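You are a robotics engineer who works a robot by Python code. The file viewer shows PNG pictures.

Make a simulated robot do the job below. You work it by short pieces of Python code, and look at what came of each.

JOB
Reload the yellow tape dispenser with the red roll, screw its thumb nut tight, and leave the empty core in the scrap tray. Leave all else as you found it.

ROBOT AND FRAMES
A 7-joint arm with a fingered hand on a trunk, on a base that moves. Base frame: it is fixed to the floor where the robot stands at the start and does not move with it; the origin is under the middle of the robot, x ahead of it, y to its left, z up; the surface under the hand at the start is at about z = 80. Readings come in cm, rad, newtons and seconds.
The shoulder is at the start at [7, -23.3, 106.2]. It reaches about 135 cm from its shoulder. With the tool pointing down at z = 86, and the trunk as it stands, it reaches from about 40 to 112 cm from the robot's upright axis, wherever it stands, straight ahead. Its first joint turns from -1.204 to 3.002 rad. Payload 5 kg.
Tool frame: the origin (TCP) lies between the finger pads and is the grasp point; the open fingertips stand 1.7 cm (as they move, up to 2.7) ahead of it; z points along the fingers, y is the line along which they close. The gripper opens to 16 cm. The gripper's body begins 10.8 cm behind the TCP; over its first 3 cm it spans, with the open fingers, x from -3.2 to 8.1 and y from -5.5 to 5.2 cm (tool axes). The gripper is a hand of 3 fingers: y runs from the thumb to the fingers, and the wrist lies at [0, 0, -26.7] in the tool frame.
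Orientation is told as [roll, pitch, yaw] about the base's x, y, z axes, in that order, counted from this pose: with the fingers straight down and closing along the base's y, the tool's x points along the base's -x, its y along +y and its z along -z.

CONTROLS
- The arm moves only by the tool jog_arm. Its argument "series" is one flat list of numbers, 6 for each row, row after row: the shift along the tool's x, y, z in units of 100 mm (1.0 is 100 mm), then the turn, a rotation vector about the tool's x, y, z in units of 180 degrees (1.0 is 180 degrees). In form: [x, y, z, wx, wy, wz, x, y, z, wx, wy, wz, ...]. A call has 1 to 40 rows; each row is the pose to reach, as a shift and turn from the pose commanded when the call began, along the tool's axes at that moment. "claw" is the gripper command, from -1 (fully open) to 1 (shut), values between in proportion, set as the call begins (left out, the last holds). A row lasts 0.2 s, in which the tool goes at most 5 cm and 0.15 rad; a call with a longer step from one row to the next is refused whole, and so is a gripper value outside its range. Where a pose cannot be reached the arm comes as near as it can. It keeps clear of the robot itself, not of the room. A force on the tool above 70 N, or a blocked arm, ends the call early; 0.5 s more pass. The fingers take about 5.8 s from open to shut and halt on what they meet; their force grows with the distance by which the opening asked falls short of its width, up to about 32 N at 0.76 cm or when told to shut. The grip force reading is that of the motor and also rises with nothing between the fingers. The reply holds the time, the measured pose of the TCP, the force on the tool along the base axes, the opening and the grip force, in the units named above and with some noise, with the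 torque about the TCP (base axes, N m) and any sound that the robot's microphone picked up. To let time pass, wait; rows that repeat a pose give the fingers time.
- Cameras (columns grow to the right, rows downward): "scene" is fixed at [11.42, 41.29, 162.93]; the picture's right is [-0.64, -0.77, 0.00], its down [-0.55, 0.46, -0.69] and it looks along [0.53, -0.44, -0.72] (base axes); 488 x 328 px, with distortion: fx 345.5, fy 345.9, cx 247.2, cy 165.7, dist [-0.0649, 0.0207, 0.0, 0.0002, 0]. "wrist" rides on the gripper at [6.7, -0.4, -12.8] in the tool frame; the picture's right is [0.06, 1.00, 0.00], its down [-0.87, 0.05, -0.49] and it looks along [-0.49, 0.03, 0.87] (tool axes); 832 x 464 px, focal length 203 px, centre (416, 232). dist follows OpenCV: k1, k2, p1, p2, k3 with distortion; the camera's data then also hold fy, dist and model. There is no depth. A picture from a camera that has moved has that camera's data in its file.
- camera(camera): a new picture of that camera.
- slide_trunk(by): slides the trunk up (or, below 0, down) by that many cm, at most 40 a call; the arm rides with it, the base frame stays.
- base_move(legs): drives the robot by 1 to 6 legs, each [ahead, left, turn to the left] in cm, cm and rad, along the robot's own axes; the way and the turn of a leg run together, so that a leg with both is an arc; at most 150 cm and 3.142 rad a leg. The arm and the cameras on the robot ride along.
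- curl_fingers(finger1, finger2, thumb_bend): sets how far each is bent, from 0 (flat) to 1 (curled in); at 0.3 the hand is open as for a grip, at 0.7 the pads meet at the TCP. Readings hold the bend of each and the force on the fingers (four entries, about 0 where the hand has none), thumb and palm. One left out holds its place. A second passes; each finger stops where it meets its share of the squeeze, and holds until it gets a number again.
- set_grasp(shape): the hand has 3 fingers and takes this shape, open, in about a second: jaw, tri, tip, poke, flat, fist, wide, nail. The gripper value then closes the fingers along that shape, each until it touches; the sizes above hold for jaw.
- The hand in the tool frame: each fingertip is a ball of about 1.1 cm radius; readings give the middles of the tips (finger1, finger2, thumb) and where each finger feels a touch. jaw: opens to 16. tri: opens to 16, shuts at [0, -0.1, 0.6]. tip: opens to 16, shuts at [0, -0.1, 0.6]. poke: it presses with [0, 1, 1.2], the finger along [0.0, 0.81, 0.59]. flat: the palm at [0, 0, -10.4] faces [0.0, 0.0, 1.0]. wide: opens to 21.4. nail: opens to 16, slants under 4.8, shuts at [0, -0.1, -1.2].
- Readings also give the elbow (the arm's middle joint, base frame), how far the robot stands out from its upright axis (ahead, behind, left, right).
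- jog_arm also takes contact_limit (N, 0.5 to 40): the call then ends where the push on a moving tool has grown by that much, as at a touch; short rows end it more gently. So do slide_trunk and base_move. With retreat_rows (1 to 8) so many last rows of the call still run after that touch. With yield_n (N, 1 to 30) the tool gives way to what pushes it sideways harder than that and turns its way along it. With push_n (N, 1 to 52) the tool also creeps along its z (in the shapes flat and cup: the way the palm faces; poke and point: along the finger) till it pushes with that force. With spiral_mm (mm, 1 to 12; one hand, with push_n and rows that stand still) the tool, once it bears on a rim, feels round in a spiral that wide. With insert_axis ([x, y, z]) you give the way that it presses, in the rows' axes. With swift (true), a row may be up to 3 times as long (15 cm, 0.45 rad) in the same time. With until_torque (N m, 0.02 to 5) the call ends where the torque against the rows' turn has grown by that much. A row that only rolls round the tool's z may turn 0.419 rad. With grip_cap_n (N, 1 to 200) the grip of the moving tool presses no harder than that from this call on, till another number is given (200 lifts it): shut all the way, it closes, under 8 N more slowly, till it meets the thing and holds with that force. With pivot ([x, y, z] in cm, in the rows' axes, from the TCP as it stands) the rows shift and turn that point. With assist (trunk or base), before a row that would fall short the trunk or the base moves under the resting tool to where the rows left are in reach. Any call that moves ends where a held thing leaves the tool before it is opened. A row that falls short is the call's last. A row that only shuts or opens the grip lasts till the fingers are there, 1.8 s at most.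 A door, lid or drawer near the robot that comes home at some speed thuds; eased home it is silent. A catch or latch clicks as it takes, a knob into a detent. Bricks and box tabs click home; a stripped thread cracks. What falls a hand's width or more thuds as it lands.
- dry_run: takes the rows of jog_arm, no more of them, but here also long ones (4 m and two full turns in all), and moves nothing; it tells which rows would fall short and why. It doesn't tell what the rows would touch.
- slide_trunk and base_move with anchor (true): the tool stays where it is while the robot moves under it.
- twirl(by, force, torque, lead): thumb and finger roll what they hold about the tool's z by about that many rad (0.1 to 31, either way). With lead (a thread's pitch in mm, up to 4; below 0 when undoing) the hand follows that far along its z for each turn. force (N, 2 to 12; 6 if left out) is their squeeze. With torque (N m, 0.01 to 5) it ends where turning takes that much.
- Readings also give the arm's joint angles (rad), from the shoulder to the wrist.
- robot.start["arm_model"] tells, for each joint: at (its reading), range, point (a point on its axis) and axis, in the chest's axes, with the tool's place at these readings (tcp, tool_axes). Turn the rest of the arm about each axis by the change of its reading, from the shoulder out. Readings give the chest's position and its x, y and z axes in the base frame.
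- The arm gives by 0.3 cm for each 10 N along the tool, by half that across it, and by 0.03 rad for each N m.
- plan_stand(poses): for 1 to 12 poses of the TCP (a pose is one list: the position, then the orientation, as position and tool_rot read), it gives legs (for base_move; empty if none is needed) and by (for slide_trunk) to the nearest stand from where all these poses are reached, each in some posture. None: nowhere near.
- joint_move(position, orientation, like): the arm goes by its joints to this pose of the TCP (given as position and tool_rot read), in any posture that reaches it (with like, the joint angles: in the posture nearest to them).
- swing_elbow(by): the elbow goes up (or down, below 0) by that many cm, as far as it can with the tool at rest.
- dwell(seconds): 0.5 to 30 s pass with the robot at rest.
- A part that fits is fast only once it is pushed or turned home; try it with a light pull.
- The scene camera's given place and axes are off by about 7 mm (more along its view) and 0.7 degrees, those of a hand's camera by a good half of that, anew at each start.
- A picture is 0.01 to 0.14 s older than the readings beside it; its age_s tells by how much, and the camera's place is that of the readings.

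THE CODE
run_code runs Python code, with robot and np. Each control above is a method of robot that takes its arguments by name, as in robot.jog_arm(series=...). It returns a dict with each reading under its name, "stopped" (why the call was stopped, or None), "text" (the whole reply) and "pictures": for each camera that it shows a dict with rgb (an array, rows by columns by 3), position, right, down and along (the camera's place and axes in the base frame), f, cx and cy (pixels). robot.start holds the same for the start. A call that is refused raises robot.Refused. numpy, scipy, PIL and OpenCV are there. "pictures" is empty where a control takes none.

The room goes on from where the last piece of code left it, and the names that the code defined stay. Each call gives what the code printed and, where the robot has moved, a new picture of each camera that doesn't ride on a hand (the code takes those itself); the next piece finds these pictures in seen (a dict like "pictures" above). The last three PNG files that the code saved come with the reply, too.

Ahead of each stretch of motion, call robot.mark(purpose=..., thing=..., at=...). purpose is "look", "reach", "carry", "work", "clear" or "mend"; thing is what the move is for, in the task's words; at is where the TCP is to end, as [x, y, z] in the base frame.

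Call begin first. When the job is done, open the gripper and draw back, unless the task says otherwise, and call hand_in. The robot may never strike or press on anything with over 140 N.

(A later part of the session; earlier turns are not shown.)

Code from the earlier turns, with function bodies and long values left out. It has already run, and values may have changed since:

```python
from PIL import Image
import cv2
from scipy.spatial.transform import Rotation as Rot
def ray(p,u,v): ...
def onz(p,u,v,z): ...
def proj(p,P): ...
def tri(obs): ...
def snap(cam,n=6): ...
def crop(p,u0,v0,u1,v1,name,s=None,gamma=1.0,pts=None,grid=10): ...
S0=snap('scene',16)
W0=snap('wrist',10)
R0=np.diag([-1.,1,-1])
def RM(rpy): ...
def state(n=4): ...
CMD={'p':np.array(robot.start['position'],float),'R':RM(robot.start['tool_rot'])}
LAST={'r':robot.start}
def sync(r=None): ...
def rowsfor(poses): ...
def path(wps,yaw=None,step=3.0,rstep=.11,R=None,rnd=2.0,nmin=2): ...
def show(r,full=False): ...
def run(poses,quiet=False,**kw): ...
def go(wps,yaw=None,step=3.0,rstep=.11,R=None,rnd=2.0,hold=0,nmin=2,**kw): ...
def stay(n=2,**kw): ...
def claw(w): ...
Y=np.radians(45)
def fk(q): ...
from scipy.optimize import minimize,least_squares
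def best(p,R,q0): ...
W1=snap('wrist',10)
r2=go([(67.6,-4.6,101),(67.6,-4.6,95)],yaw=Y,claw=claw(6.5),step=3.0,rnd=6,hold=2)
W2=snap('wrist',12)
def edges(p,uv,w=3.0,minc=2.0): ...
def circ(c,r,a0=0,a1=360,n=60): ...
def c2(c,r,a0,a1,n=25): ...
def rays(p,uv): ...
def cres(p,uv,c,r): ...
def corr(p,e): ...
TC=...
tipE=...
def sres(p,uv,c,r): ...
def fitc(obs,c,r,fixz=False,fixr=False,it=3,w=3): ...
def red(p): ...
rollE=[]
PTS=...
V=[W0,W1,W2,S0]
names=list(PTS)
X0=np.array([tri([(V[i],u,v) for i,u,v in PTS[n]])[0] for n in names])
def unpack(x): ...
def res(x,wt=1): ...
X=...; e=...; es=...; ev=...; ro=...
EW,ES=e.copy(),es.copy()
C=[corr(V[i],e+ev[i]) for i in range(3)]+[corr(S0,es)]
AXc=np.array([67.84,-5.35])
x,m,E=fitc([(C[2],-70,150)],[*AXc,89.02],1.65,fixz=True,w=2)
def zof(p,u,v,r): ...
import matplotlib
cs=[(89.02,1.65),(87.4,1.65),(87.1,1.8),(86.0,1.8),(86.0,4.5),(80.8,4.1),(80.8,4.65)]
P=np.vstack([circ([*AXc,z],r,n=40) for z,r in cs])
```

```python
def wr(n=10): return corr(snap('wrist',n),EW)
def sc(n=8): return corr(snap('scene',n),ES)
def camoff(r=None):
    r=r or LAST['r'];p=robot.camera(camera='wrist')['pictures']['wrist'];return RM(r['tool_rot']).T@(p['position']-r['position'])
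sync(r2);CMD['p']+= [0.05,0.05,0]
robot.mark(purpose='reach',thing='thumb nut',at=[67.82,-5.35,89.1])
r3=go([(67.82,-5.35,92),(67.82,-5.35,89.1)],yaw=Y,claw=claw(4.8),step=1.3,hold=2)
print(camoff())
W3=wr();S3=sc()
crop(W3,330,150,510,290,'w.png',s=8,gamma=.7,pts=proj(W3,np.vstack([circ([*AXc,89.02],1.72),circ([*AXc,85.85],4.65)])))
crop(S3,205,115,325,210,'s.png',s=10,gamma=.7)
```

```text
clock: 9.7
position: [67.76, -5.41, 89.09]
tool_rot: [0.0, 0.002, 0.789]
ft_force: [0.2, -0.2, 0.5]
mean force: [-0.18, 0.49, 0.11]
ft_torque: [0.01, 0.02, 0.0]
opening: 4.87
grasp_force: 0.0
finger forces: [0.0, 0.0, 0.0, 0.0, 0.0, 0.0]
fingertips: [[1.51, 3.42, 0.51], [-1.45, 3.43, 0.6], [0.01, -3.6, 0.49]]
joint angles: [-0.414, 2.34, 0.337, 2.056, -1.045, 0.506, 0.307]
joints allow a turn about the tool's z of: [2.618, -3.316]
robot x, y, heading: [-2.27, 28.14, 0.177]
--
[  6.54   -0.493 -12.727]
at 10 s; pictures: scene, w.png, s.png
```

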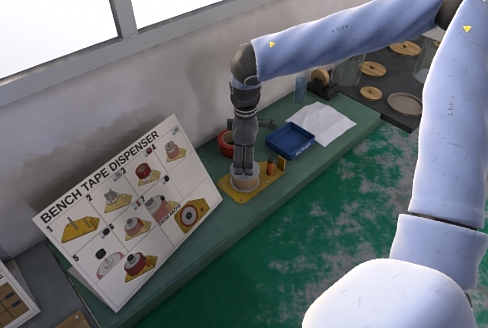

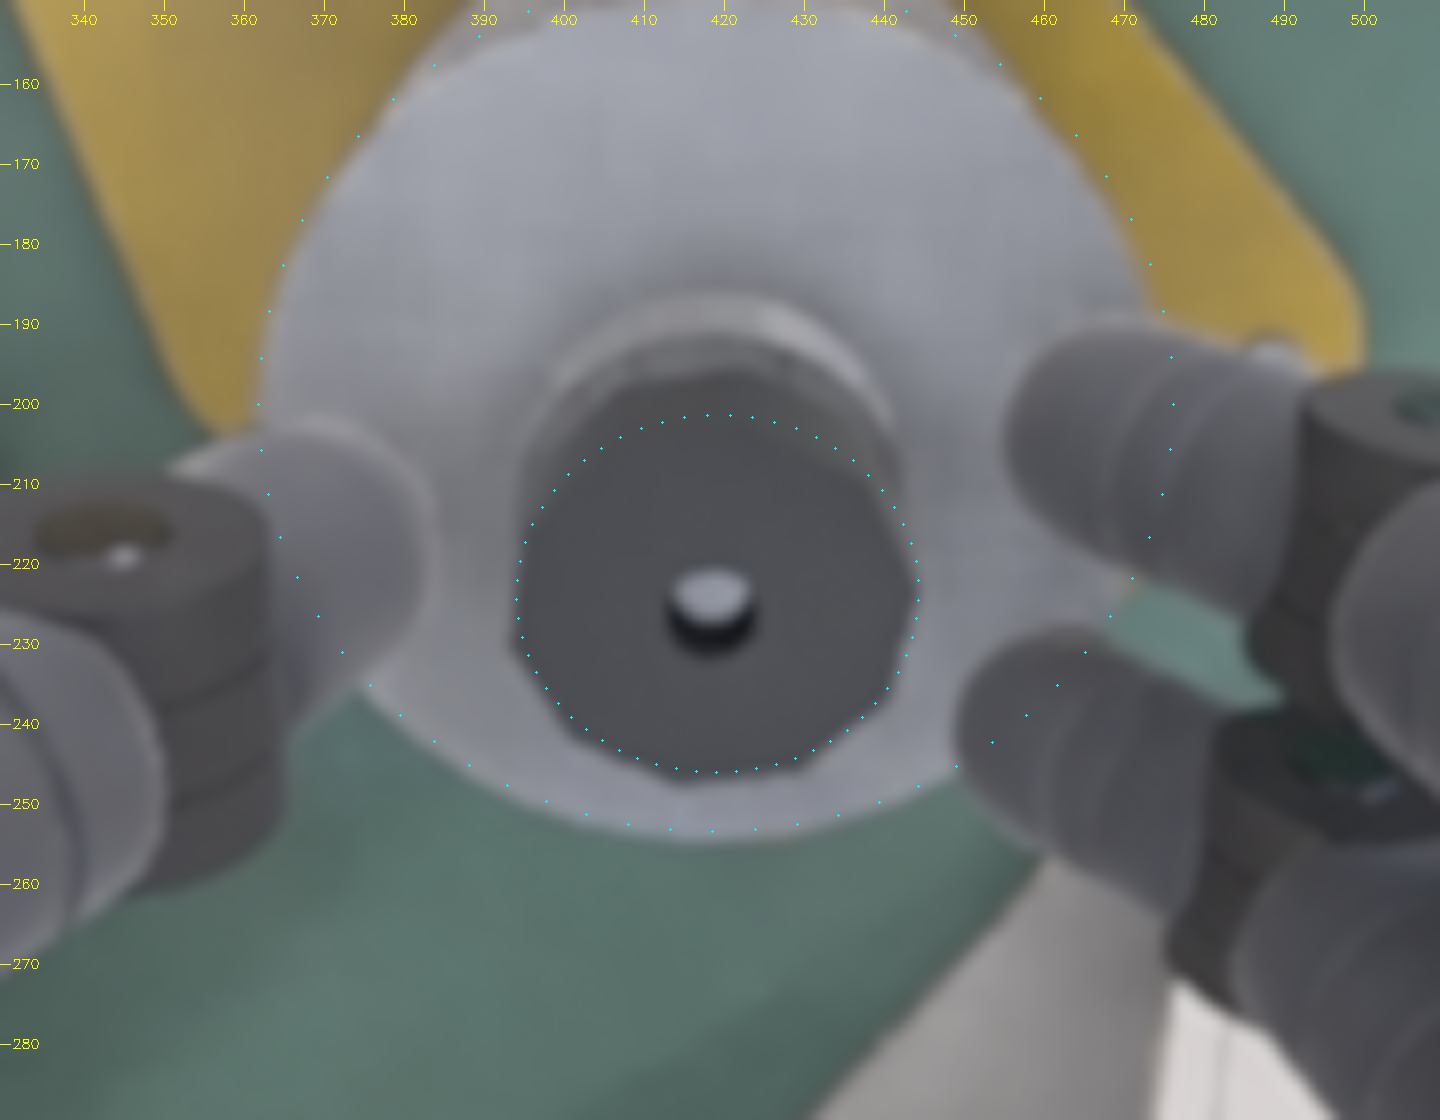

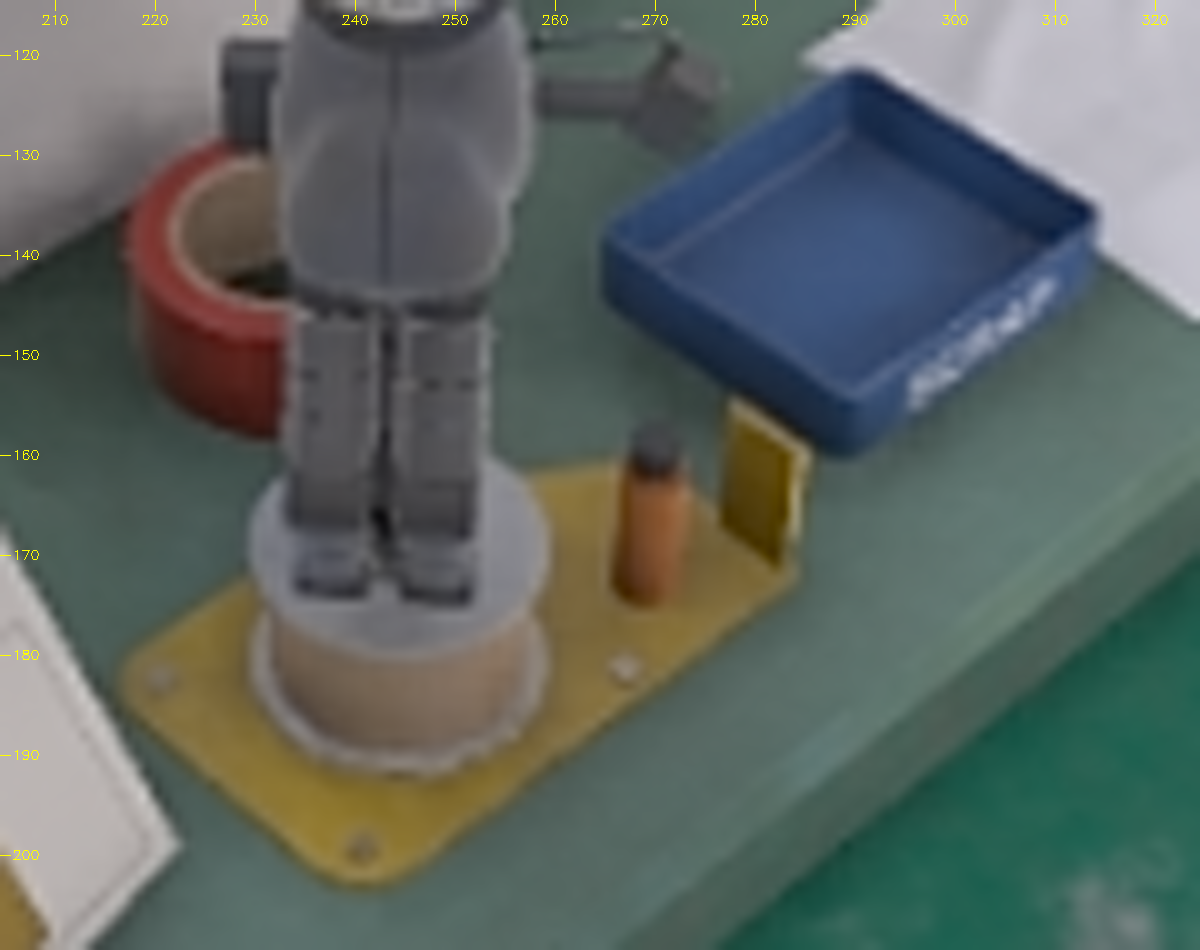

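```python
robot.mark(purpose='work',thing='thumb nut (undo)',at=[67.82,-5.35,90.0])
r=robot.twirl(by=-6.28,force=10,lead=-1.25);show(r,True);sync(r)
W4=wr();print(camoff())
crop(W4,330,150,510,290,'w.png',s=8,gamma=.7,pts=proj(W4,np.vstack([circ([*AXc,89.02],1.72),circ([*AXc,85.85],4.65)])))
```

```text
clock: 40.6
position: [67.94, -5.21, 89.16]
tool_rot: [-0.003, -0.004, 0.79]
ft_force: [0.9, -0.8, 0.2]
mean force: [0.3, -0.49, -0.32]
ft_torque: [-0.04, 0.04, 0.02]
opening: 3.71
grasp_force: 0.0
shape: tip
bend: [0.6, 0.6, 0.61]
finger forces: [0.1, 0.0, 0.0, 0.0, 0.0, 0.0]
fingertips: [[1.56, 3.06, 0.63], [-1.46, 3.03, 0.79], [-0.08, -3.23, 0.52]]
joint angles: [-0.407, 2.344, 0.337, 2.061, -1.04, 0.503, 0.312]
elbow: [34.55, -29.46, 141.45]
trunk travel left (down, up): [-45.0, 49.0]
robot x, y, heading: [-2.27, 28.14, 0.177]
stands out: [69.6, 28.0, 28.0, 73.5]
chest position: [-2.1, 27.52, 105.97]
chest axes: [[0.9844, 0.176, -0.0032], [-0.176, 0.9844, 0.0049], [0.004, -0.0043, 1.0]]
fingers rolled: -6.283
strokes: 4
--
[  6.738  -0.404 -13.006]
at 41 s; pictures: scene, w.png
```

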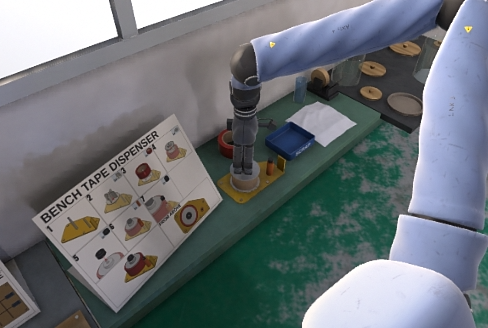

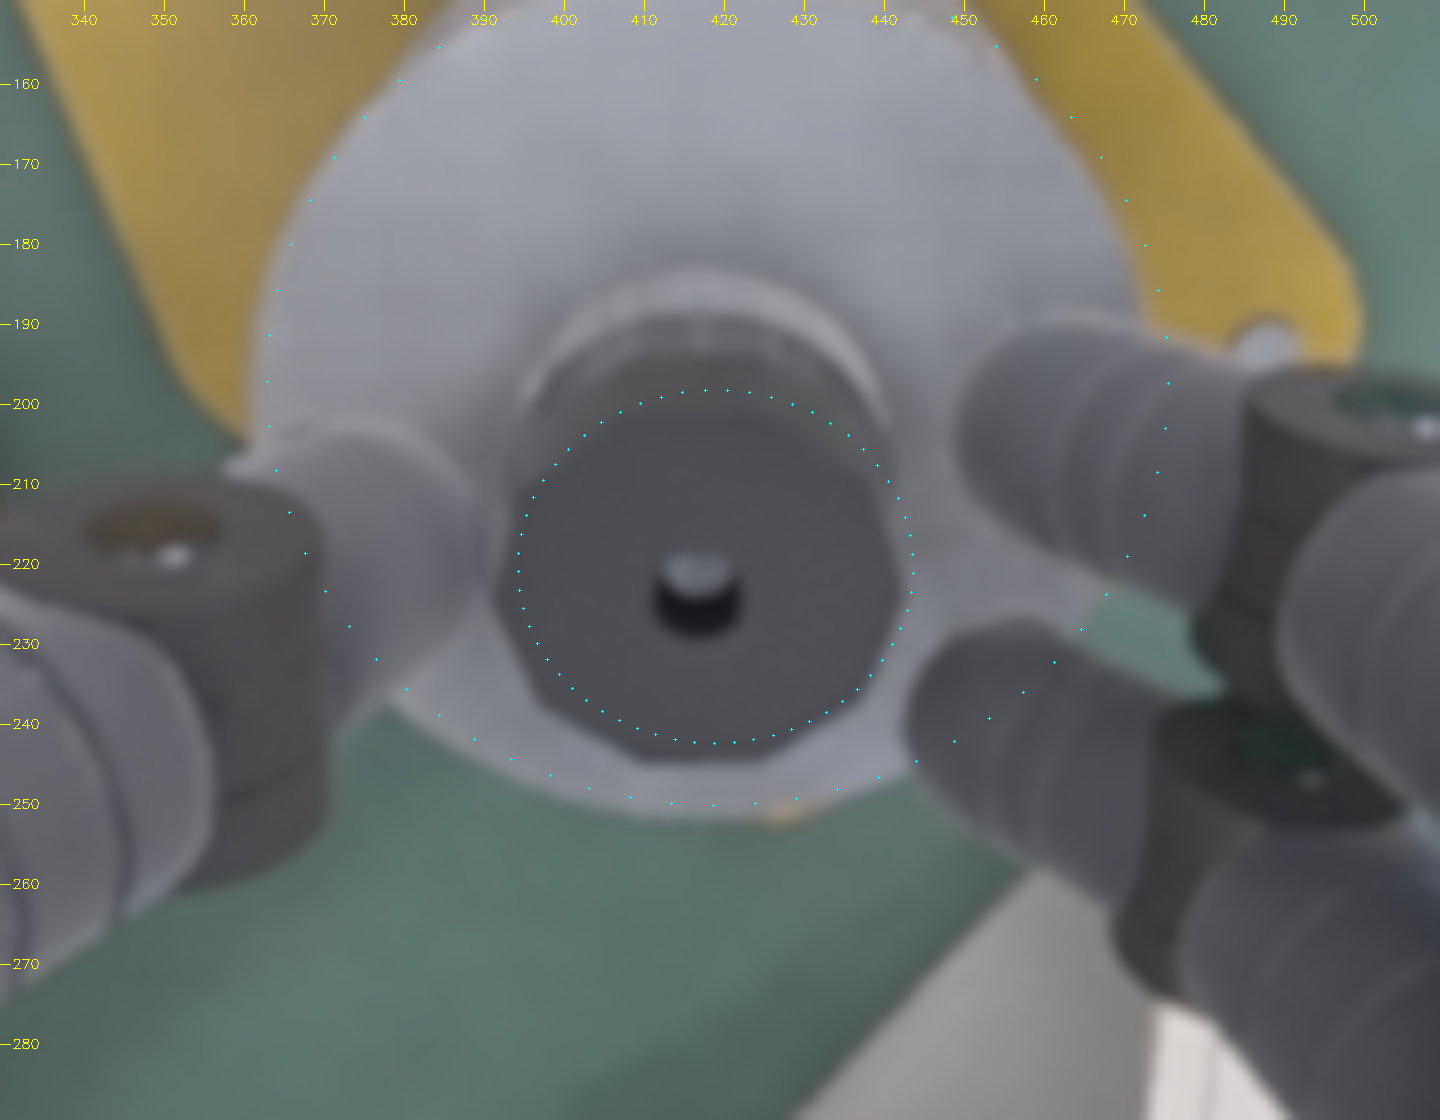

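```python
r=robot.twirl(by=-31,force=8,lead=-1.25);show(r,True);sync(r)
W5=wr();print(camoff())
crop(W5,330,150,510,290,'w.png',s=8,gamma=.7,pts=proj(W5,np.vstack([circ([*AXc,89.02],1.72),circ([*AXc,85.85],4.65)])))
```

```text
clock: 106.9
position: [67.85, -5.41, 89.58]
tool_rot: [-0.002, -0.012, -2.526]
ft_force: [0.3, -0.5, 0.2]
mean force: [0.37, -0.16, -0.45]
ft_torque: [-0.04, -0.03, -0.01]
opening: 3.75
grasp_force: 0.1
shape: tip
bend: [0.61, 0.61, 0.6]
finger forces: [0.0, 0.1, 0.0, 0.0, 0.1, 0.0]
fingertips: [[1.42, 2.96, 0.59], [-1.54, 2.84, 0.66], [0.02, -3.03, 0.39]]
joint angles: [-0.346, 2.536, 0.119, 2.063, -0.771, 0.59, -2.595]
elbow: [33.17, -21.75, 148.57]
trunk travel left (down, up): [-44.8, 49.2]
robot x, y, heading: [-2.27, 28.14, 0.177]
stands out: [71.9, 28.0, 28.0, 65.2]
chest position: [-2.07, 27.69, 105.65]
chest axes: [[0.9844, 0.176, -0.0032], [-0.176, 0.9844, 0.0046], [0.0039, -0.0039, 1.0]]
fingers rolled: -18.675
strokes: 7
--
[  6.837  -0.593 -12.862]
at 107 s; pictures: scene, w.png
```

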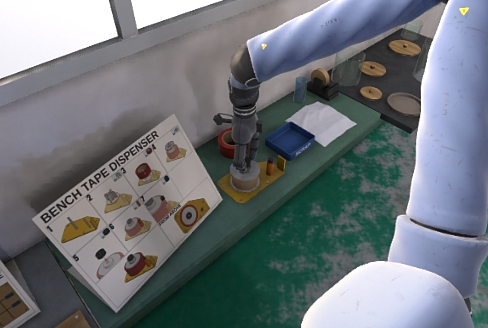

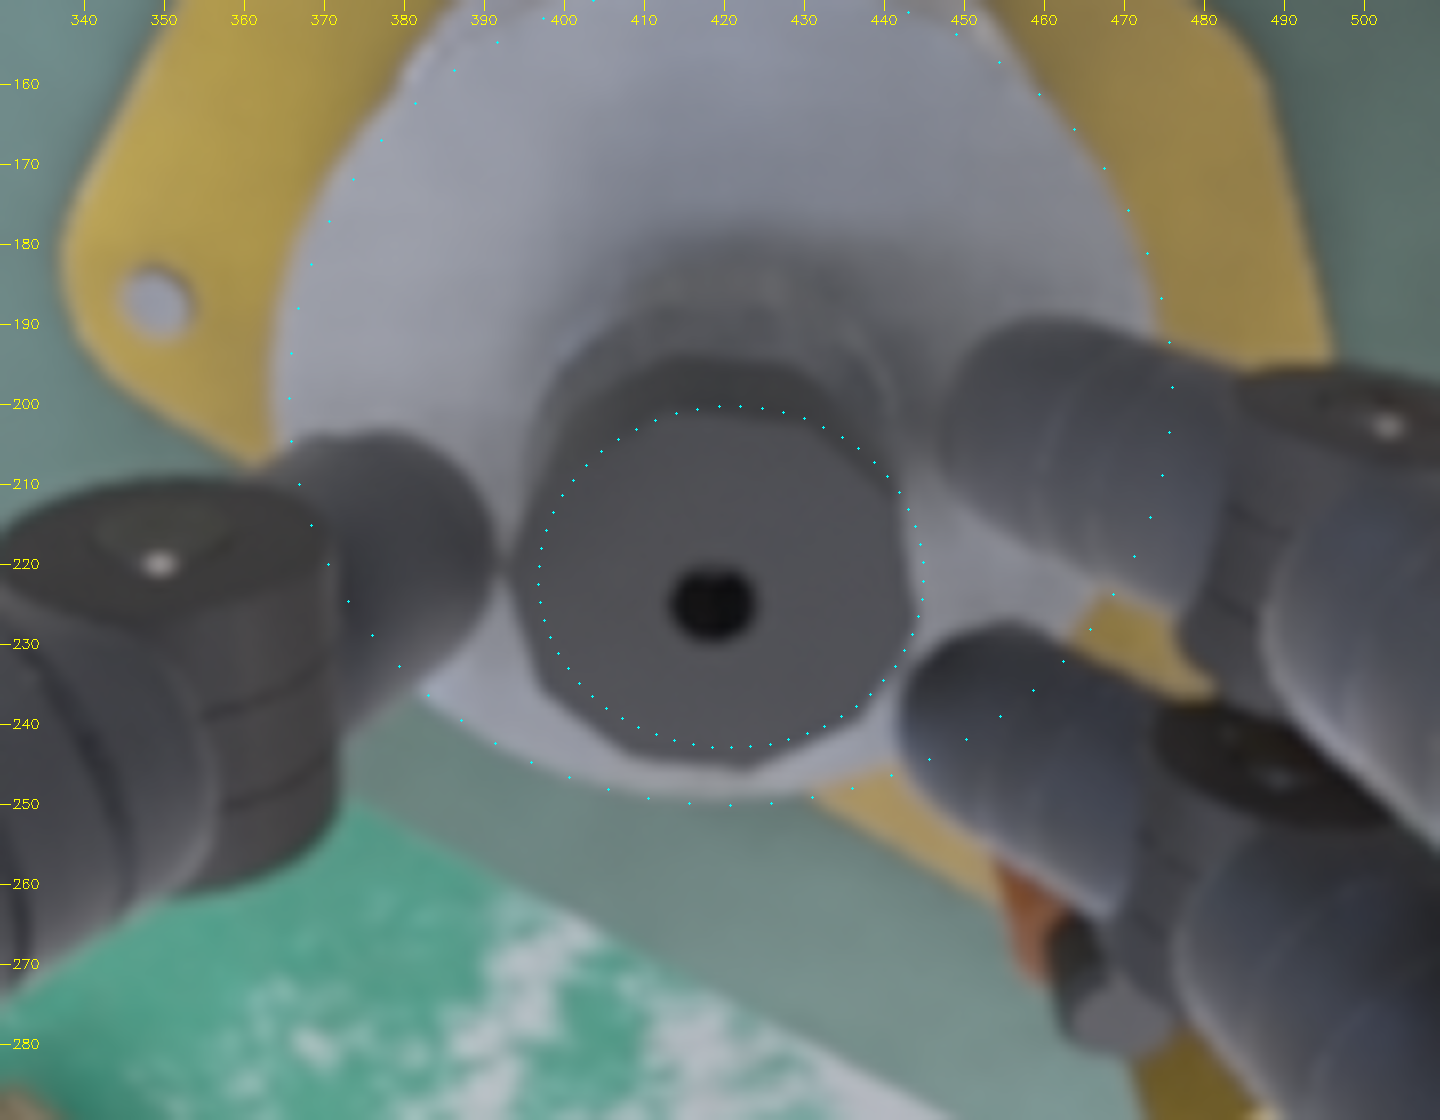

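```python
def uncorr(q,e):
    M2=np.stack([q['right'],q['down'],q['along']],1);M=M2@Rot.from_rotvec(e[3:6]).as_matrix().T
    p=dict(q);p['position']=q['position']-M@e[:3];p['right'],p['down'],p['along']=M.T;p['cx']=q['cx']+.5;p['cy']=q['cy']+.5
    return p
W3r,W4r,W5r=[uncorr(w,EW) for w in (W3,W4,W5)]
XP=dict(zip(names,X))
for w in (W3,W4,W5): print({n:proj(w,P)[0] for n,P in XP.items()})
crop(W5,290,100,650,350,'w.png',s=4,gamma=.8,pts=proj(W5,X))
crop(W3,270,0,550,300,'w2.png',s=4,gamma=.8,pts=proj(W3,X))
```

```text
{'nut': array([419.191, 225.056]), 's1': array([329.23 ,  99.575]), 's2': array([420.715, 106.353]), 's3': array([488.675, 195.074]), 's4': array([425.991, 246.492]), 'sn': array([356.183,  87.395]), 'b1': array([333.024, -20.152]), 'b2': array([305.556,  36.91 ]), 'bd': array([481.557, 238.567]), 'sup': array([399.926, 322.488])}
{'nut': array([418.906, 221.646]), 's1': array([331.043,  98.073]), 's2': array([421.239, 104.651]), 's3': array([488.614, 192.884]), 's4': array([426.402, 243.834]), 'sn': array([357.31 ,  86.136]), 'b1': array([334.731, -19.574]), 'b2': array([307.907,  36.594]), 'bd': array([481.523, 236.164]), 'sup': array([400.608, 319.166])}
{'nut': array([420.856, 222.915]), 's1': array([492.946, 235.439]), 's2': array([428.394, 241.193]), 's3': array([351.005, 188.946]), 's4': array([395.856, 106.805]), 'sn': array([471.285, 277.376]), 'b1': array([477.905, 300.785]), 'b2': array([496.524, 284.555]), 'bd': array([330.952, 134.437]), 'sup': array([ 403.954, -232.012])}
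at 107 s; pictures: w.png, w2.png
```

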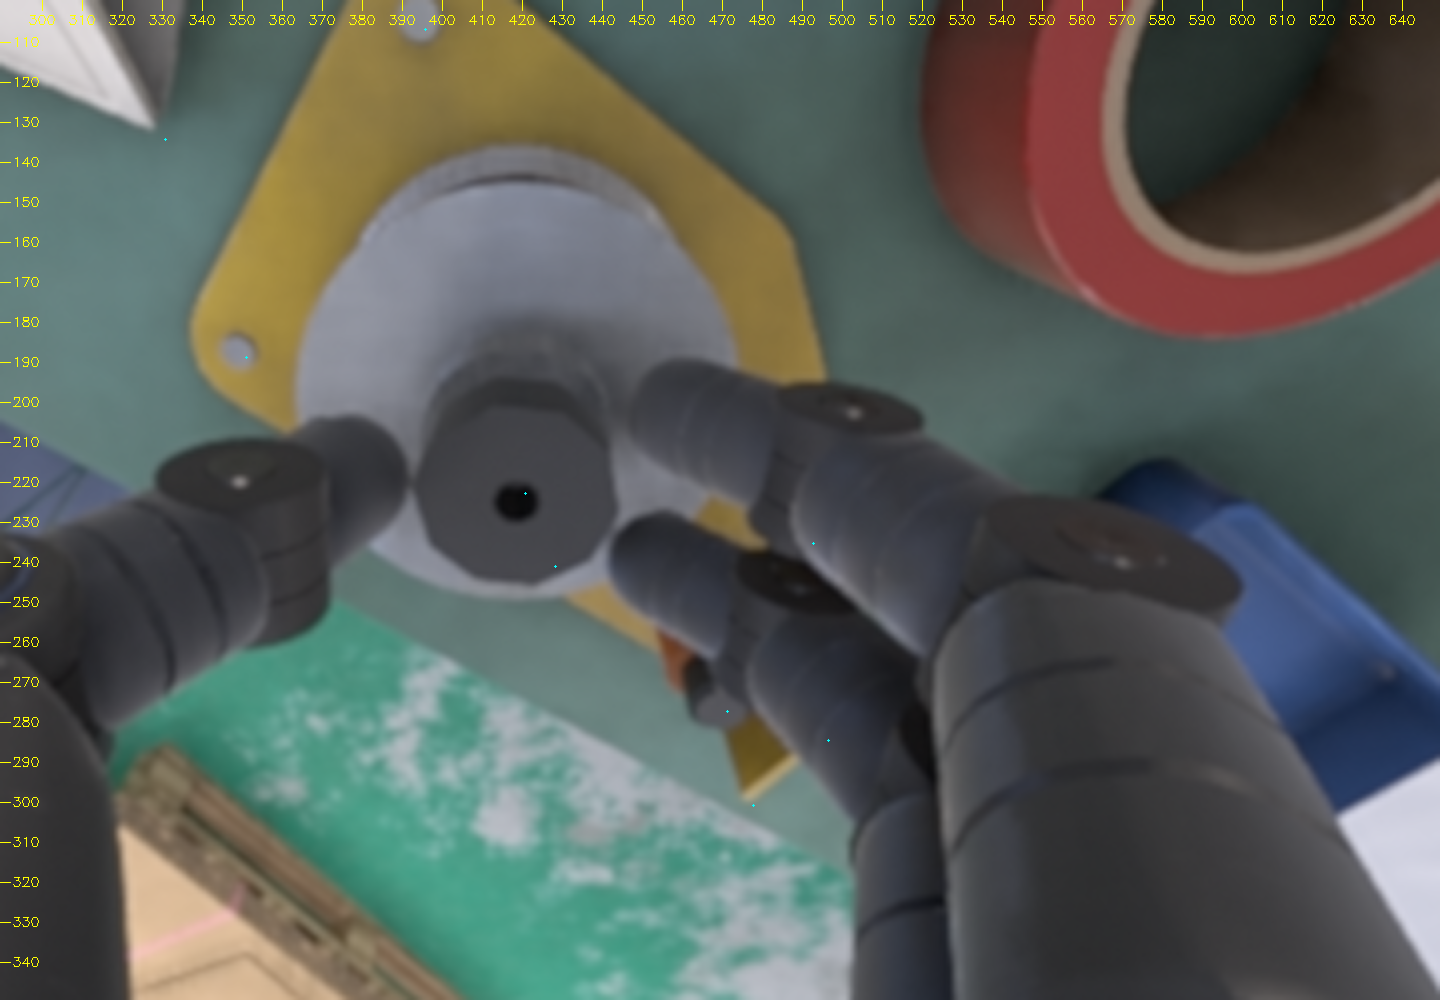

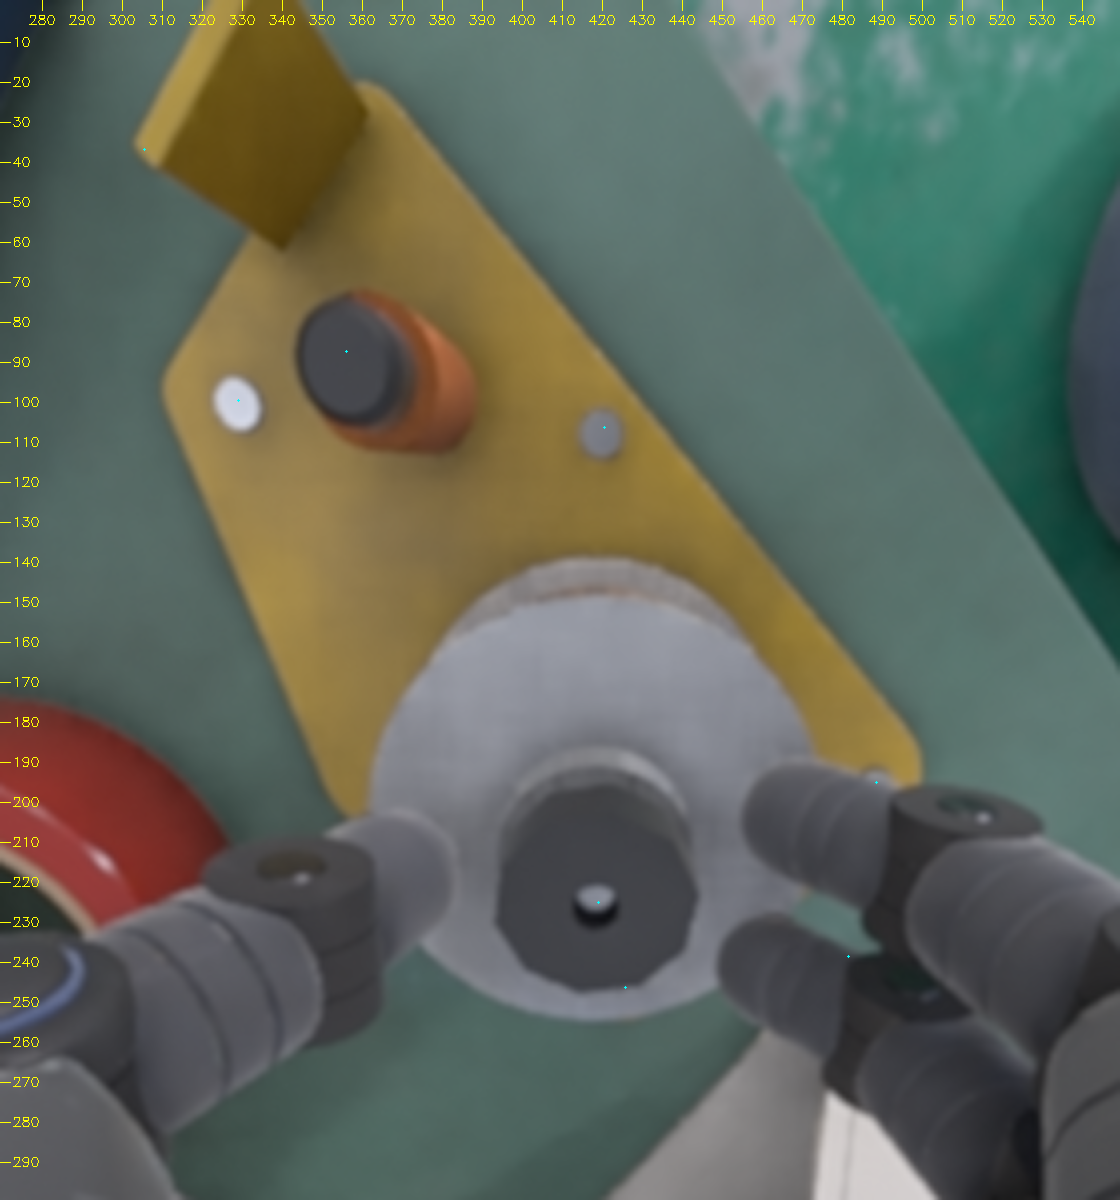

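```python
V=[W0,W1,W2,S0,W3r,W4r,W5r]
P2={k:list(v) for k,v in PTS.items()}
P2['nut']+=[(4,418.4,226.2)];P2['s1']+=[(4,328.8,100.4)];P2['s2']+=[(4,419.8,108)];P2['sn']+=[(4,355.3,89.6),(6,469.3,276.8)];P2['b2']+=[(4,305.8,38.5)]
P2['s3']+=[(6,349,187.6),(5,487.7,194)];P2['s4']+=[(6,394.2,104)];P2['bd']+=[(6,328.8,132.2)];P2['b1']+=[(6,475.3,299)]
rollV=[(0,rollE[0]),(1,rollE[1]),(2,rollE[2]),(3,rollE[3])]
x,m,E=fitc([(red(W5),120,290)],ro[:3],ro[3],fixz=True,w=5);print(x,m);rollV.append((6,E[0][1]))
discV=[]
for i,w,arcs in [(1,C[1],[(-20,170)]),(2,C[2],[(-90,170)]),(4,W3,[(0,70),(-90,-55),(160,185)]),(5,W4,[(5,65),(-90,-55),(160,185)]),(6,W5,[(175,235),(80,120),(-30,-5)])]:
    x,m,E=fitc([(w,*a) for a in arcs],[*AXc,85.85],4.65,fixz=True,w=3);print(i,x,m);discV.append((i,np.vstack([e_ for _,e_ in E])))
WI=[0,1,2,4,5,6]
def unpack2(x): return x[:6],x[6:12],x[12:48].reshape(6,6),x[48:50],x[50:54],x[54:58],x[58:].reshape(-1,3)
def cams(e,es,ev):
    C={i:corr(V[i],e+ev[k]) for k,i in enumerate(WI)};C[3]=corr(S0,es);return C
def res2(x,wt=1):
    e,es,ev,rt,ro,di,X=unpack2(x);C=cams(e,es,ev)
    o=[e[:3]/[.25,.25,.4],e[3:]/.006,es[:3]/.7,es[3:]/.012,(ev[:,:3]/.1).ravel(),(ev[:,3:]/.002).ravel(),(rt-1.1)/.1]
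    for n,P in zip(names,X):
        for i,u,v in P2[n]: o.append((proj(C[i],P)[0]-[u,v])/.5)
    for i,E in rollV: o.append(cres(C[i],E[::3],ro[:3],ro[3])/.6)
    for i,E in discV: o.append(cres(C[i],E[::max(1,len(E)//15)],di[:3],di[3])/.6)
    T=corr(TC,e)
    for E,c in tipE: o.append(wt*sres(T,E,c,rt[0] if c[1]<0 else rt[1])/2)
    return np.concatenate(o)
TC['position']=np.array([6.68,-.42,-12.82])
for wt in (0,1):
    s=least_squares(res2,np.r_[np.zeros(48),1.15,1.1,82,-12.5,85,4.1,*AXc,86,4.65,X0.ravel()],loss='soft_l1',args=(wt,))
    e,es,ev,rt,ro,di,X=unpack2(s.x);print(s.cost,'e',e,'es',es,rt,'roll',ro,'disc',di);print(dict(zip(names,X)));print(ev)
    CC=cams(e,es,ev)
    for i,uv in [(4,(418.4,226.2)),(5,(416.7,224.0)),(6,(418.6,224.9))]:
        zs=np.arange(88.5,91,.01);dd=[np.linalg.norm(proj(CC[i],[*X[0][:2],z])[0]-uv) for z in zs];print(i,zs[np.argmin(dd)],min(dd))
```

```text
[ 82.65  -12.526  84.532   4.195] 0.03702101379805099
1 [67.851 -5.31  85.85   4.648] 0.09850123085382306
2 [67.865 -5.299 85.85   4.651] 0.09371317110601225
4 [67.963 -5.275 85.85   4.637] 0.09473898486327434
5 [68.053 -5.336 85.85   4.695] 0.09409507651911594
6 [67.831 -5.165 85.85   4.666] 0.0935310502061398
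22.905061837139673 e [ 0.014  0.079  0.133 -0.006 -0.01  -0.006] es [ 0.081  0.361 -0.449  0.009  0.003 -0.003] [1.1 1.1] roll [ 82.576 -12.488  85.12    4.14 ] disc [67.899 -5.246 86.445  4.626]
{'nut': array([67.861, -5.289, 89.563]), 's1': array([ 68.675, -16.251,  80.849]), 's2': array([ 63.047, -10.609,  80.903]), 's3': array([62.788,  0.41 , 80.831]), 's4': array([72.159,  1.083, 80.841]), 'sn': array([ 65.464, -13.708,  87.357]), 'b1': array([ 62.97 , -17.701,  86.301]), 'b2': array([ 65.924, -17.416,  86.292]), 'bd': array([66.346,  4.653, 80.771]), 'sup': array([84.93 ,  9.854, 80.581])}
[[ 0.004 -0.035  0.041  0.001 -0.001 -0.   ]
 [ 0.02   0.024 -0.025  0.     0.001  0.   ]
 [-0.056  0.035 -0.028 -0.001 -0.002  0.001]
 [-0.032  0.001 -0.065 -0.    -0.    -0.   ]
 [ 0.061 -0.023  0.084  0.     0.    -0.   ]
 [ 0.006  0.009  0.011 -0.001  0.    -0.   ]]
4 89.56000000000054 0.04905706402383833
5 89.69000000000061 0.019919238087366408
6 89.93000000000073 0.07394723103466554
36.215810866021705 e [-0.032 -0.168  0.559 -0.006 -0.01  -0.004] es [ 0.036  0.451 -0.275  0.006  0.004 -0.002] [1.214 1.026] roll [ 82.593 -12.54   84.608   4.143] disc [67.921 -5.263 85.939  4.628]
{'nut': array([67.886, -5.309, 89.063]), 's1': array([ 68.675, -16.279,  80.339]), 's2': array([ 63.052, -10.621,  80.396]), 's3': array([62.816,  0.406, 80.328]), 's4': array([72.195,  1.064, 80.329]), 'sn': array([ 65.47 , -13.728,  86.85 ]), 'b1': array([ 62.967, -17.721,  85.795]), 'b2': array([ 65.924, -17.441,  85.785]), 'bd': array([66.384,  4.644, 80.264]), 'sup': array([84.978,  9.804, 80.075])}
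[[ 0.002 -0.068  0.032  0.001 -0.    -0.001]
 [ 0.017  0.023 -0.025 -0.     0.001 -0.   ]
 [-0.036  0.05  -0.029 -0.001 -0.002  0.001]
 [-0.014  0.012 -0.062 -0.     0.    -0.   ]
 [ 0.084 -0.014  0.088  0.     0.    -0.   ]
 [ 0.08   0.005  0.014 -0.001  0.    -0.001]]
4 89.06000000000029 0.03436347043582701
5 89.19000000000035 0.03813473410391982
6 89.43000000000048 0.21417000942628334
at 107 s; pictures: none, as the robot has not moved
```

```python
EW,ES=e.copy(),es.copy();AXc=X[0][:2].copy();XP=dict(zip(names,X));ROLL=ro.copy()
r=robot.twirl(by=-31,force=8,lead=-1.25);show(r,True);sync(r)
W6=wr();print(camoff())
crop(W6,330,150,510,290,'w.png',s=8,gamma=.7,pts=proj(W6,np.vstack([circ([*AXc,89.06],1.72),circ([*AXc,85.94],4.63)])))
```

```text
clock: 121.6
position: [67.83, -5.45, 90.28]
tool_rot: [-0.002, -0.013, -2.522]
ft_force: [0.2, -0.4, 0.0]
ft_torque: [-0.01, 0.01, 0.04]
opening: 2.58
grasp_force: 7.5
shape: tip
bend: [0.65, 0.65, 0.62]
finger forces: [3.8, 3.7, 0.1, 0.0, 6.9, 0.0]
fingertips: [[1.52, 1.93, 0.67], [-1.43, 2.06, 0.62], [-0.08, -2.77, 0.44]]
touch: [[1.0, 1.24, 0.56], [-0.99, 1.31, 0.6], [-0.07, -1.78, 0.52]]
joint angles: [-0.351, 2.478, 0.185, 2.054, -0.869, 0.581, -2.627]
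elbow: [33.33, -23.68, 146.49]
trunk travel left (down, up): [-44.8, 49.2]
robot x, y, heading: [-2.27, 28.14, 0.177]
stands out: [71.9, 28.0, 28.0, 67.8]
chest position: [-2.07, 27.68, 105.65]
chest axes: [[0.9844, 0.176, -0.0032], [-0.176, 0.9844, 0.0046], [0.004, -0.004, 1.0]]
fingers rolled: -3.142
strokes: 2
stopped: it has come off its thread and is still held
--
[  6.911  -0.507 -12.66 ]
at 122 s; pictures: scene, w.png
```

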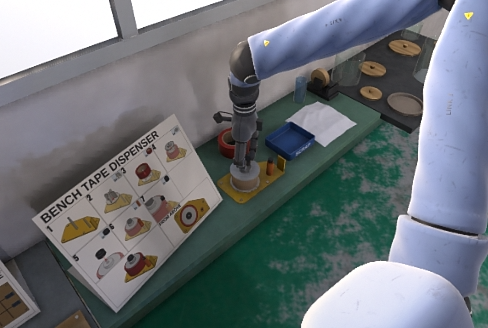

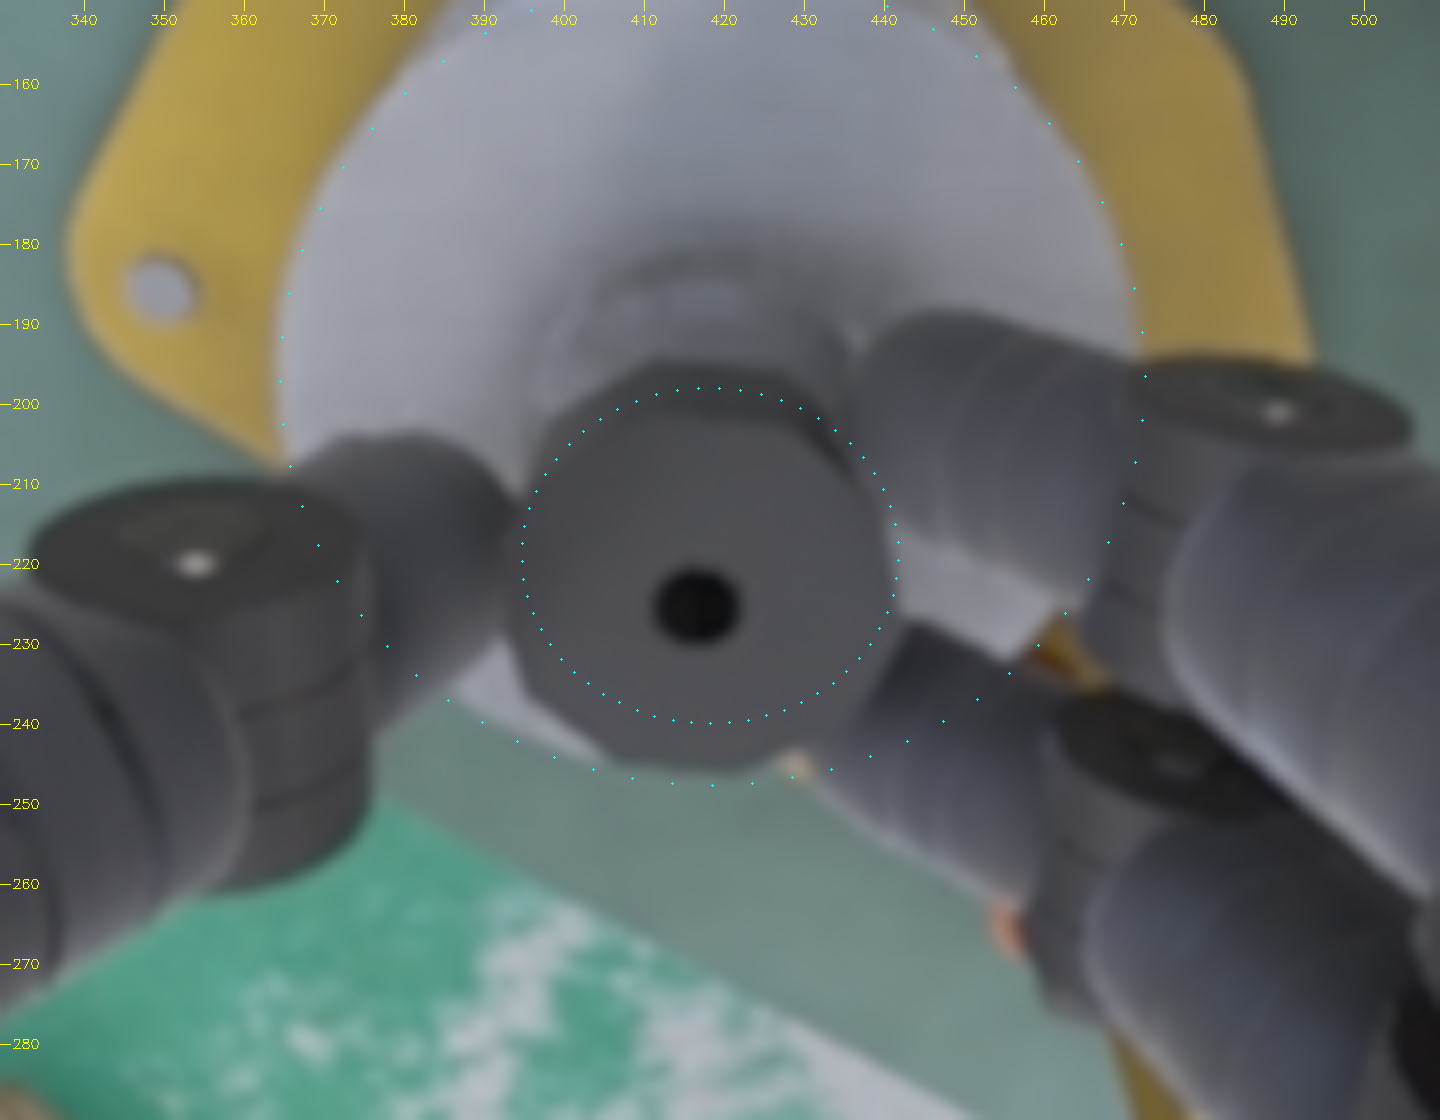

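```python
def ortho(p,z,x0,x1,y0,y1,s,name):
    xs=np.arange(x1,x0,-1/s);ys=np.arange(y1,y0,-1/s);XX,YY=np.meshgrid(xs,ys,indexing='ij')
    uv=proj(p,np.stack([XX.ravel(),YY.ravel(),0*XX.ravel()+z],1)).reshape(*XX.shape,2).astype(np.float32)
    im=np.clip(cv2.remap(p['rgb'].astype(np.float32),uv[...,0],uv[...,1],cv2.INTER_CUBIC)*1.25,0,255).astype(np.uint8)
    for x in range(int(np.ceil(x0/5)*5),int(x1)+1,5):
        for y in range(int(np.ceil(y0/5)*5),int(y1)+1,5):
            c=(int((y1-y)*s),int((x1-x)*s));cv2.drawMarker(im,c,(255,255,0),0,8);cv2.putText(im,f'{x},{y}',(c[0]+3,c[1]-3),0,.35,(255,255,0),1)
    Image.fromarray(im).save(name)
ortho(CC[1],80,55,98,-55,12,22,'o.png')
for uv in [(364,63),(463,82),(444,170),(360,155)]: print(onz(CC[1],*uv,83.0))
print(tri([(CC[1],442,168),(CC[2],240,112),(CC[0],657,224.5)]))
```

```text
[ 66.318 -36.133  83.   ]
[ 65.172 -22.718  83.   ]
[ 77.071 -21.656  83.   ]
[ 78.015 -35.448  83.   ]
(array([ 76.833, -22.008,  83.24 ]), [0.11, 0.15, 0.18])
at 122 s; pictures: o.png
```

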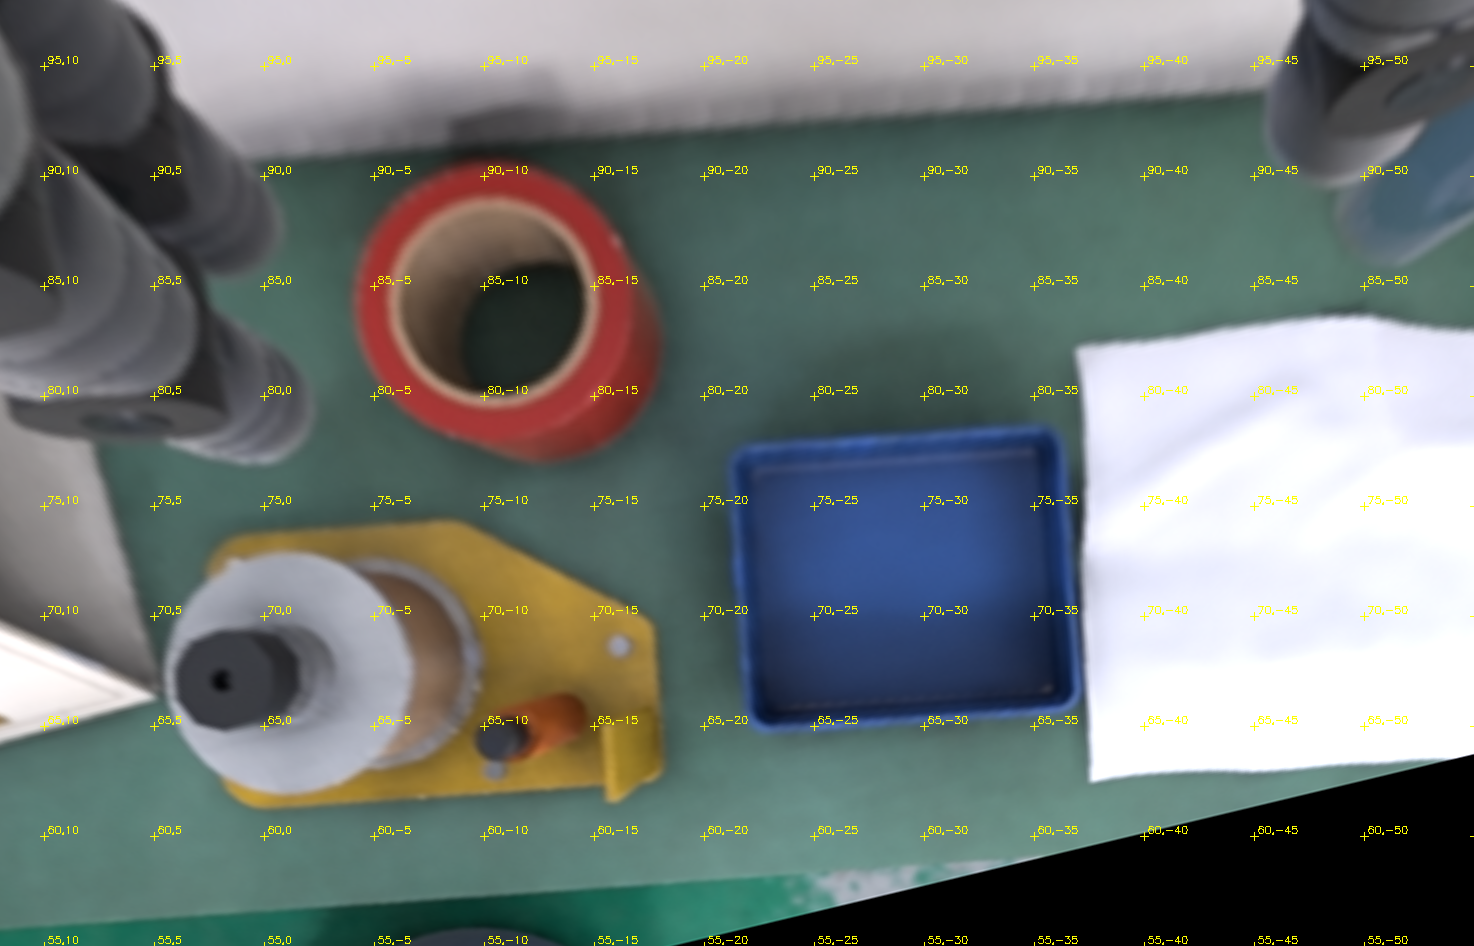

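```python
def eul(R): return Rot.from_matrix(R@R0).as_euler('xyz')
def poly(wps,rnd):
    P=np.vstack([CMD['p'],np.atleast_2d(np.array(wps,float))]);pts=[P[0]]
    for i in range(1,len(P)-1):
        a=P[i-1]-P[i];b=P[i+1]-P[i];la=np.linalg.norm(a);lb=np.linalg.norm(b);rr=rnd[i-1] if np.ndim(rnd) else rnd
        A=P[i]+a/la*min(rr,la/2);B=P[i]+b/lb*min(rr,lb/2)
        for t in np.linspace(0,1,9): pts.append((1-t)**2*A+2*t*(1-t)*P[i]+t*t*B)
    pts.append(P[-1]);pts=np.array(pts);return pts,np.r_[0,np.cumsum(np.linalg.norm(np.diff(pts,axis=0),axis=1)+1e-9)]
def flow(wps,y1,y0=None,rnd=3,s0=0,s1=0,step=3.5,acc=.6,rstep=.135,tilt=(0,0)):
    # rotation happens between path lengths s0 and L-s1
    pts,s=poly(wps,rnd);L=s[-1];e0=eul(CMD['R'])
    if y0 is not None: e0[2]+=2*np.pi*round((y0-e0[2])/(2*np.pi))
    e1=np.array([*tilt,y1]);g=np.linspace(0,L,800)
    u=np.clip((g-s0)/(L-s1-s0),0,1);w=np.minimum(1,np.minimum(u,1-u)/.1);fr=np.cumsum(w)/w.sum()
    dr=np.gradient(fr,g)*np.linalg.norm(e1-e0)
    v=np.minimum(step,rstep/np.maximum(dr,1e-6));v[0]=v[-1]=.08;ds=g[1]
    for i in range(1,800): v[i]=min(v[i],np.sqrt(v[i-1]**2+2*acc*ds))
    for i in range(798,-1,-1): v[i]=min(v[i],np.sqrt(v[i+1]**2+2*acc*ds))
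    T=np.r_[0,np.cumsum(2*ds/(v[1:]+v[:-1]))];n=int(np.ceil(T[-1]));gg=np.interp(np.arange(1,n+1)/n*T[-1],T,g)
    return [(np.array([np.interp(a,s,pts[:,j]) for j in range(3)]),RM(e0+(e1-e0)*np.interp(a,g,fr))) for a in gg]
HP=np.array([[8.6,0,-13],[8,2,-13],[8,-2,-13],[-5.6,0,-14],[2.8,8.6,-5.8],[-2.8,8.6,-5.8],[1.5,-8.6,-5.8],[-1.5,-8.6,-5.8]])
def wallgap(ps):
    Q=np.vstack([p+HP@R.T for p,R in ps]);return float(np.min(90.7-0.068*Q[:,1]-Q[:,0]))
r6=r
NP=np.array([86.0,-37.0])
ps=flow([(*CMD['p'][:2],94),(77,-26,93.5),(*NP,88),(*NP,82.8)],0.3,y0=3.76,rnd=[2,6,3],s0=1.5,s1=6)
print(len(ps),wallgap(ps));t=robot.dry_run(series=rowsfor(ps))['text'];print(t)
if t.startswith('every') and wallgap(ps)>2:
    robot.mark(purpose='carry',thing='thumb nut (set aside on the bench)',at=[*NP,81.7])
    r=run(ps);W7=wr();print(camoff())
    crop(W7,280,100,560,320,'w.png',s=5,gamma=.7)
```

```text
34 1.7535815661999692
would fall short: row 27, 28, 29, 30, 31, 32, 33, 34 (row 27: joint 2, 7 at its end (1 is at the shoulder); short by 0.7 cm and 3.072 rad; another posture of the arm reaches the last pose; with assist the robot looks for a place from which the rows are in reach)
fingertips at the last pose, as now bent (base frame): [[84.0, -35.5, 82.3], [86.9, -34.6, 82.3], [86.9, -39.6, 82.4]]
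at 122 s; pictures: scene
```

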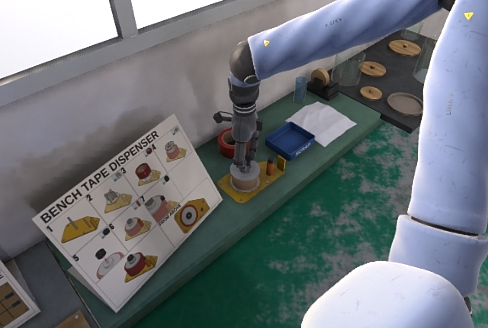

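```python
def rowsfor(poses):
    out=[];prev=np.zeros(3)
    for p,R in poses:
        rv=Rot.from_matrix(CMD['R'].T@R).as_rotvec();a=np.linalg.norm(rv)
        if a>1:
            alt=rv*(a-2*np.pi)/a
            if np.linalg.norm(alt-prev)<np.linalg.norm(rv-prev): rv=alt
        prev=rv
        out+=list(CMD['R'].T@(np.array(p)-CMD['p'])/10)+list(rv/np.pi)
    return [float(x) for x in out]
NP=np.array([84.3,-35.0]);DP=np.array([83.8,-27.0])
ps=flow([(*CMD['p'][:2],94),(76,-25,93.5),(*NP,88),(*NP,82.8)],0.3,y0=3.76,rnd=[2,6,3],s0=1.5,s1=6)
print(len(ps),wallgap(ps));t=robot.dry_run(series=rowsfor(ps))['text'];print(t)
if t.startswith('every') and wallgap(ps)>2:
    robot.mark(purpose='carry',thing='thumb nut (set aside on the bench)',at=[*NP,81.7])
    r=run(ps);W7=wr();print(camoff())
    crop(W7,280,100,560,320,'w.png',s=5,gamma=.7)
```

```text
34 3.3175815661999764
every row is in reach
fingertips at the last pose, as now bent (base frame): [[82.3, -33.5, 82.2], [85.2, -32.6, 82.3], [85.2, -37.6, 82.4]]
clock: 128.8
position: [84.47, -35.02, 82.78]
tool_rot: [-0.005, 0.0, 0.303]
ft_force: [0.4, 0.1, -0.3]
ft_torque: [0.02, 0.01, -0.06]
opening: 2.53
grasp_force: 32.1
finger forces: [15.1, 14.3, 0.0, 0.0, 28.4, 0.1]
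fingertips: [[1.52, 1.93, 0.67], [-1.51, 1.9, 0.58], [0.0, -2.67, 0.43]]
touch: [[1.03, 1.24, 0.65], [-1.05, 1.28, 0.61], [0.01, -1.65, 0.33]]
joint angles: [-0.695, 2.232, 0.262, 1.339, -1.141, 0.588, 0.098]
joints allow a turn about the tool's z of: [2.967, -3.491]
robot x, y, heading: [-2.27, 28.14, 0.177]
--
[  6.506  -0.399 -12.958]
at 129 s; pictures: scene, w.png
```

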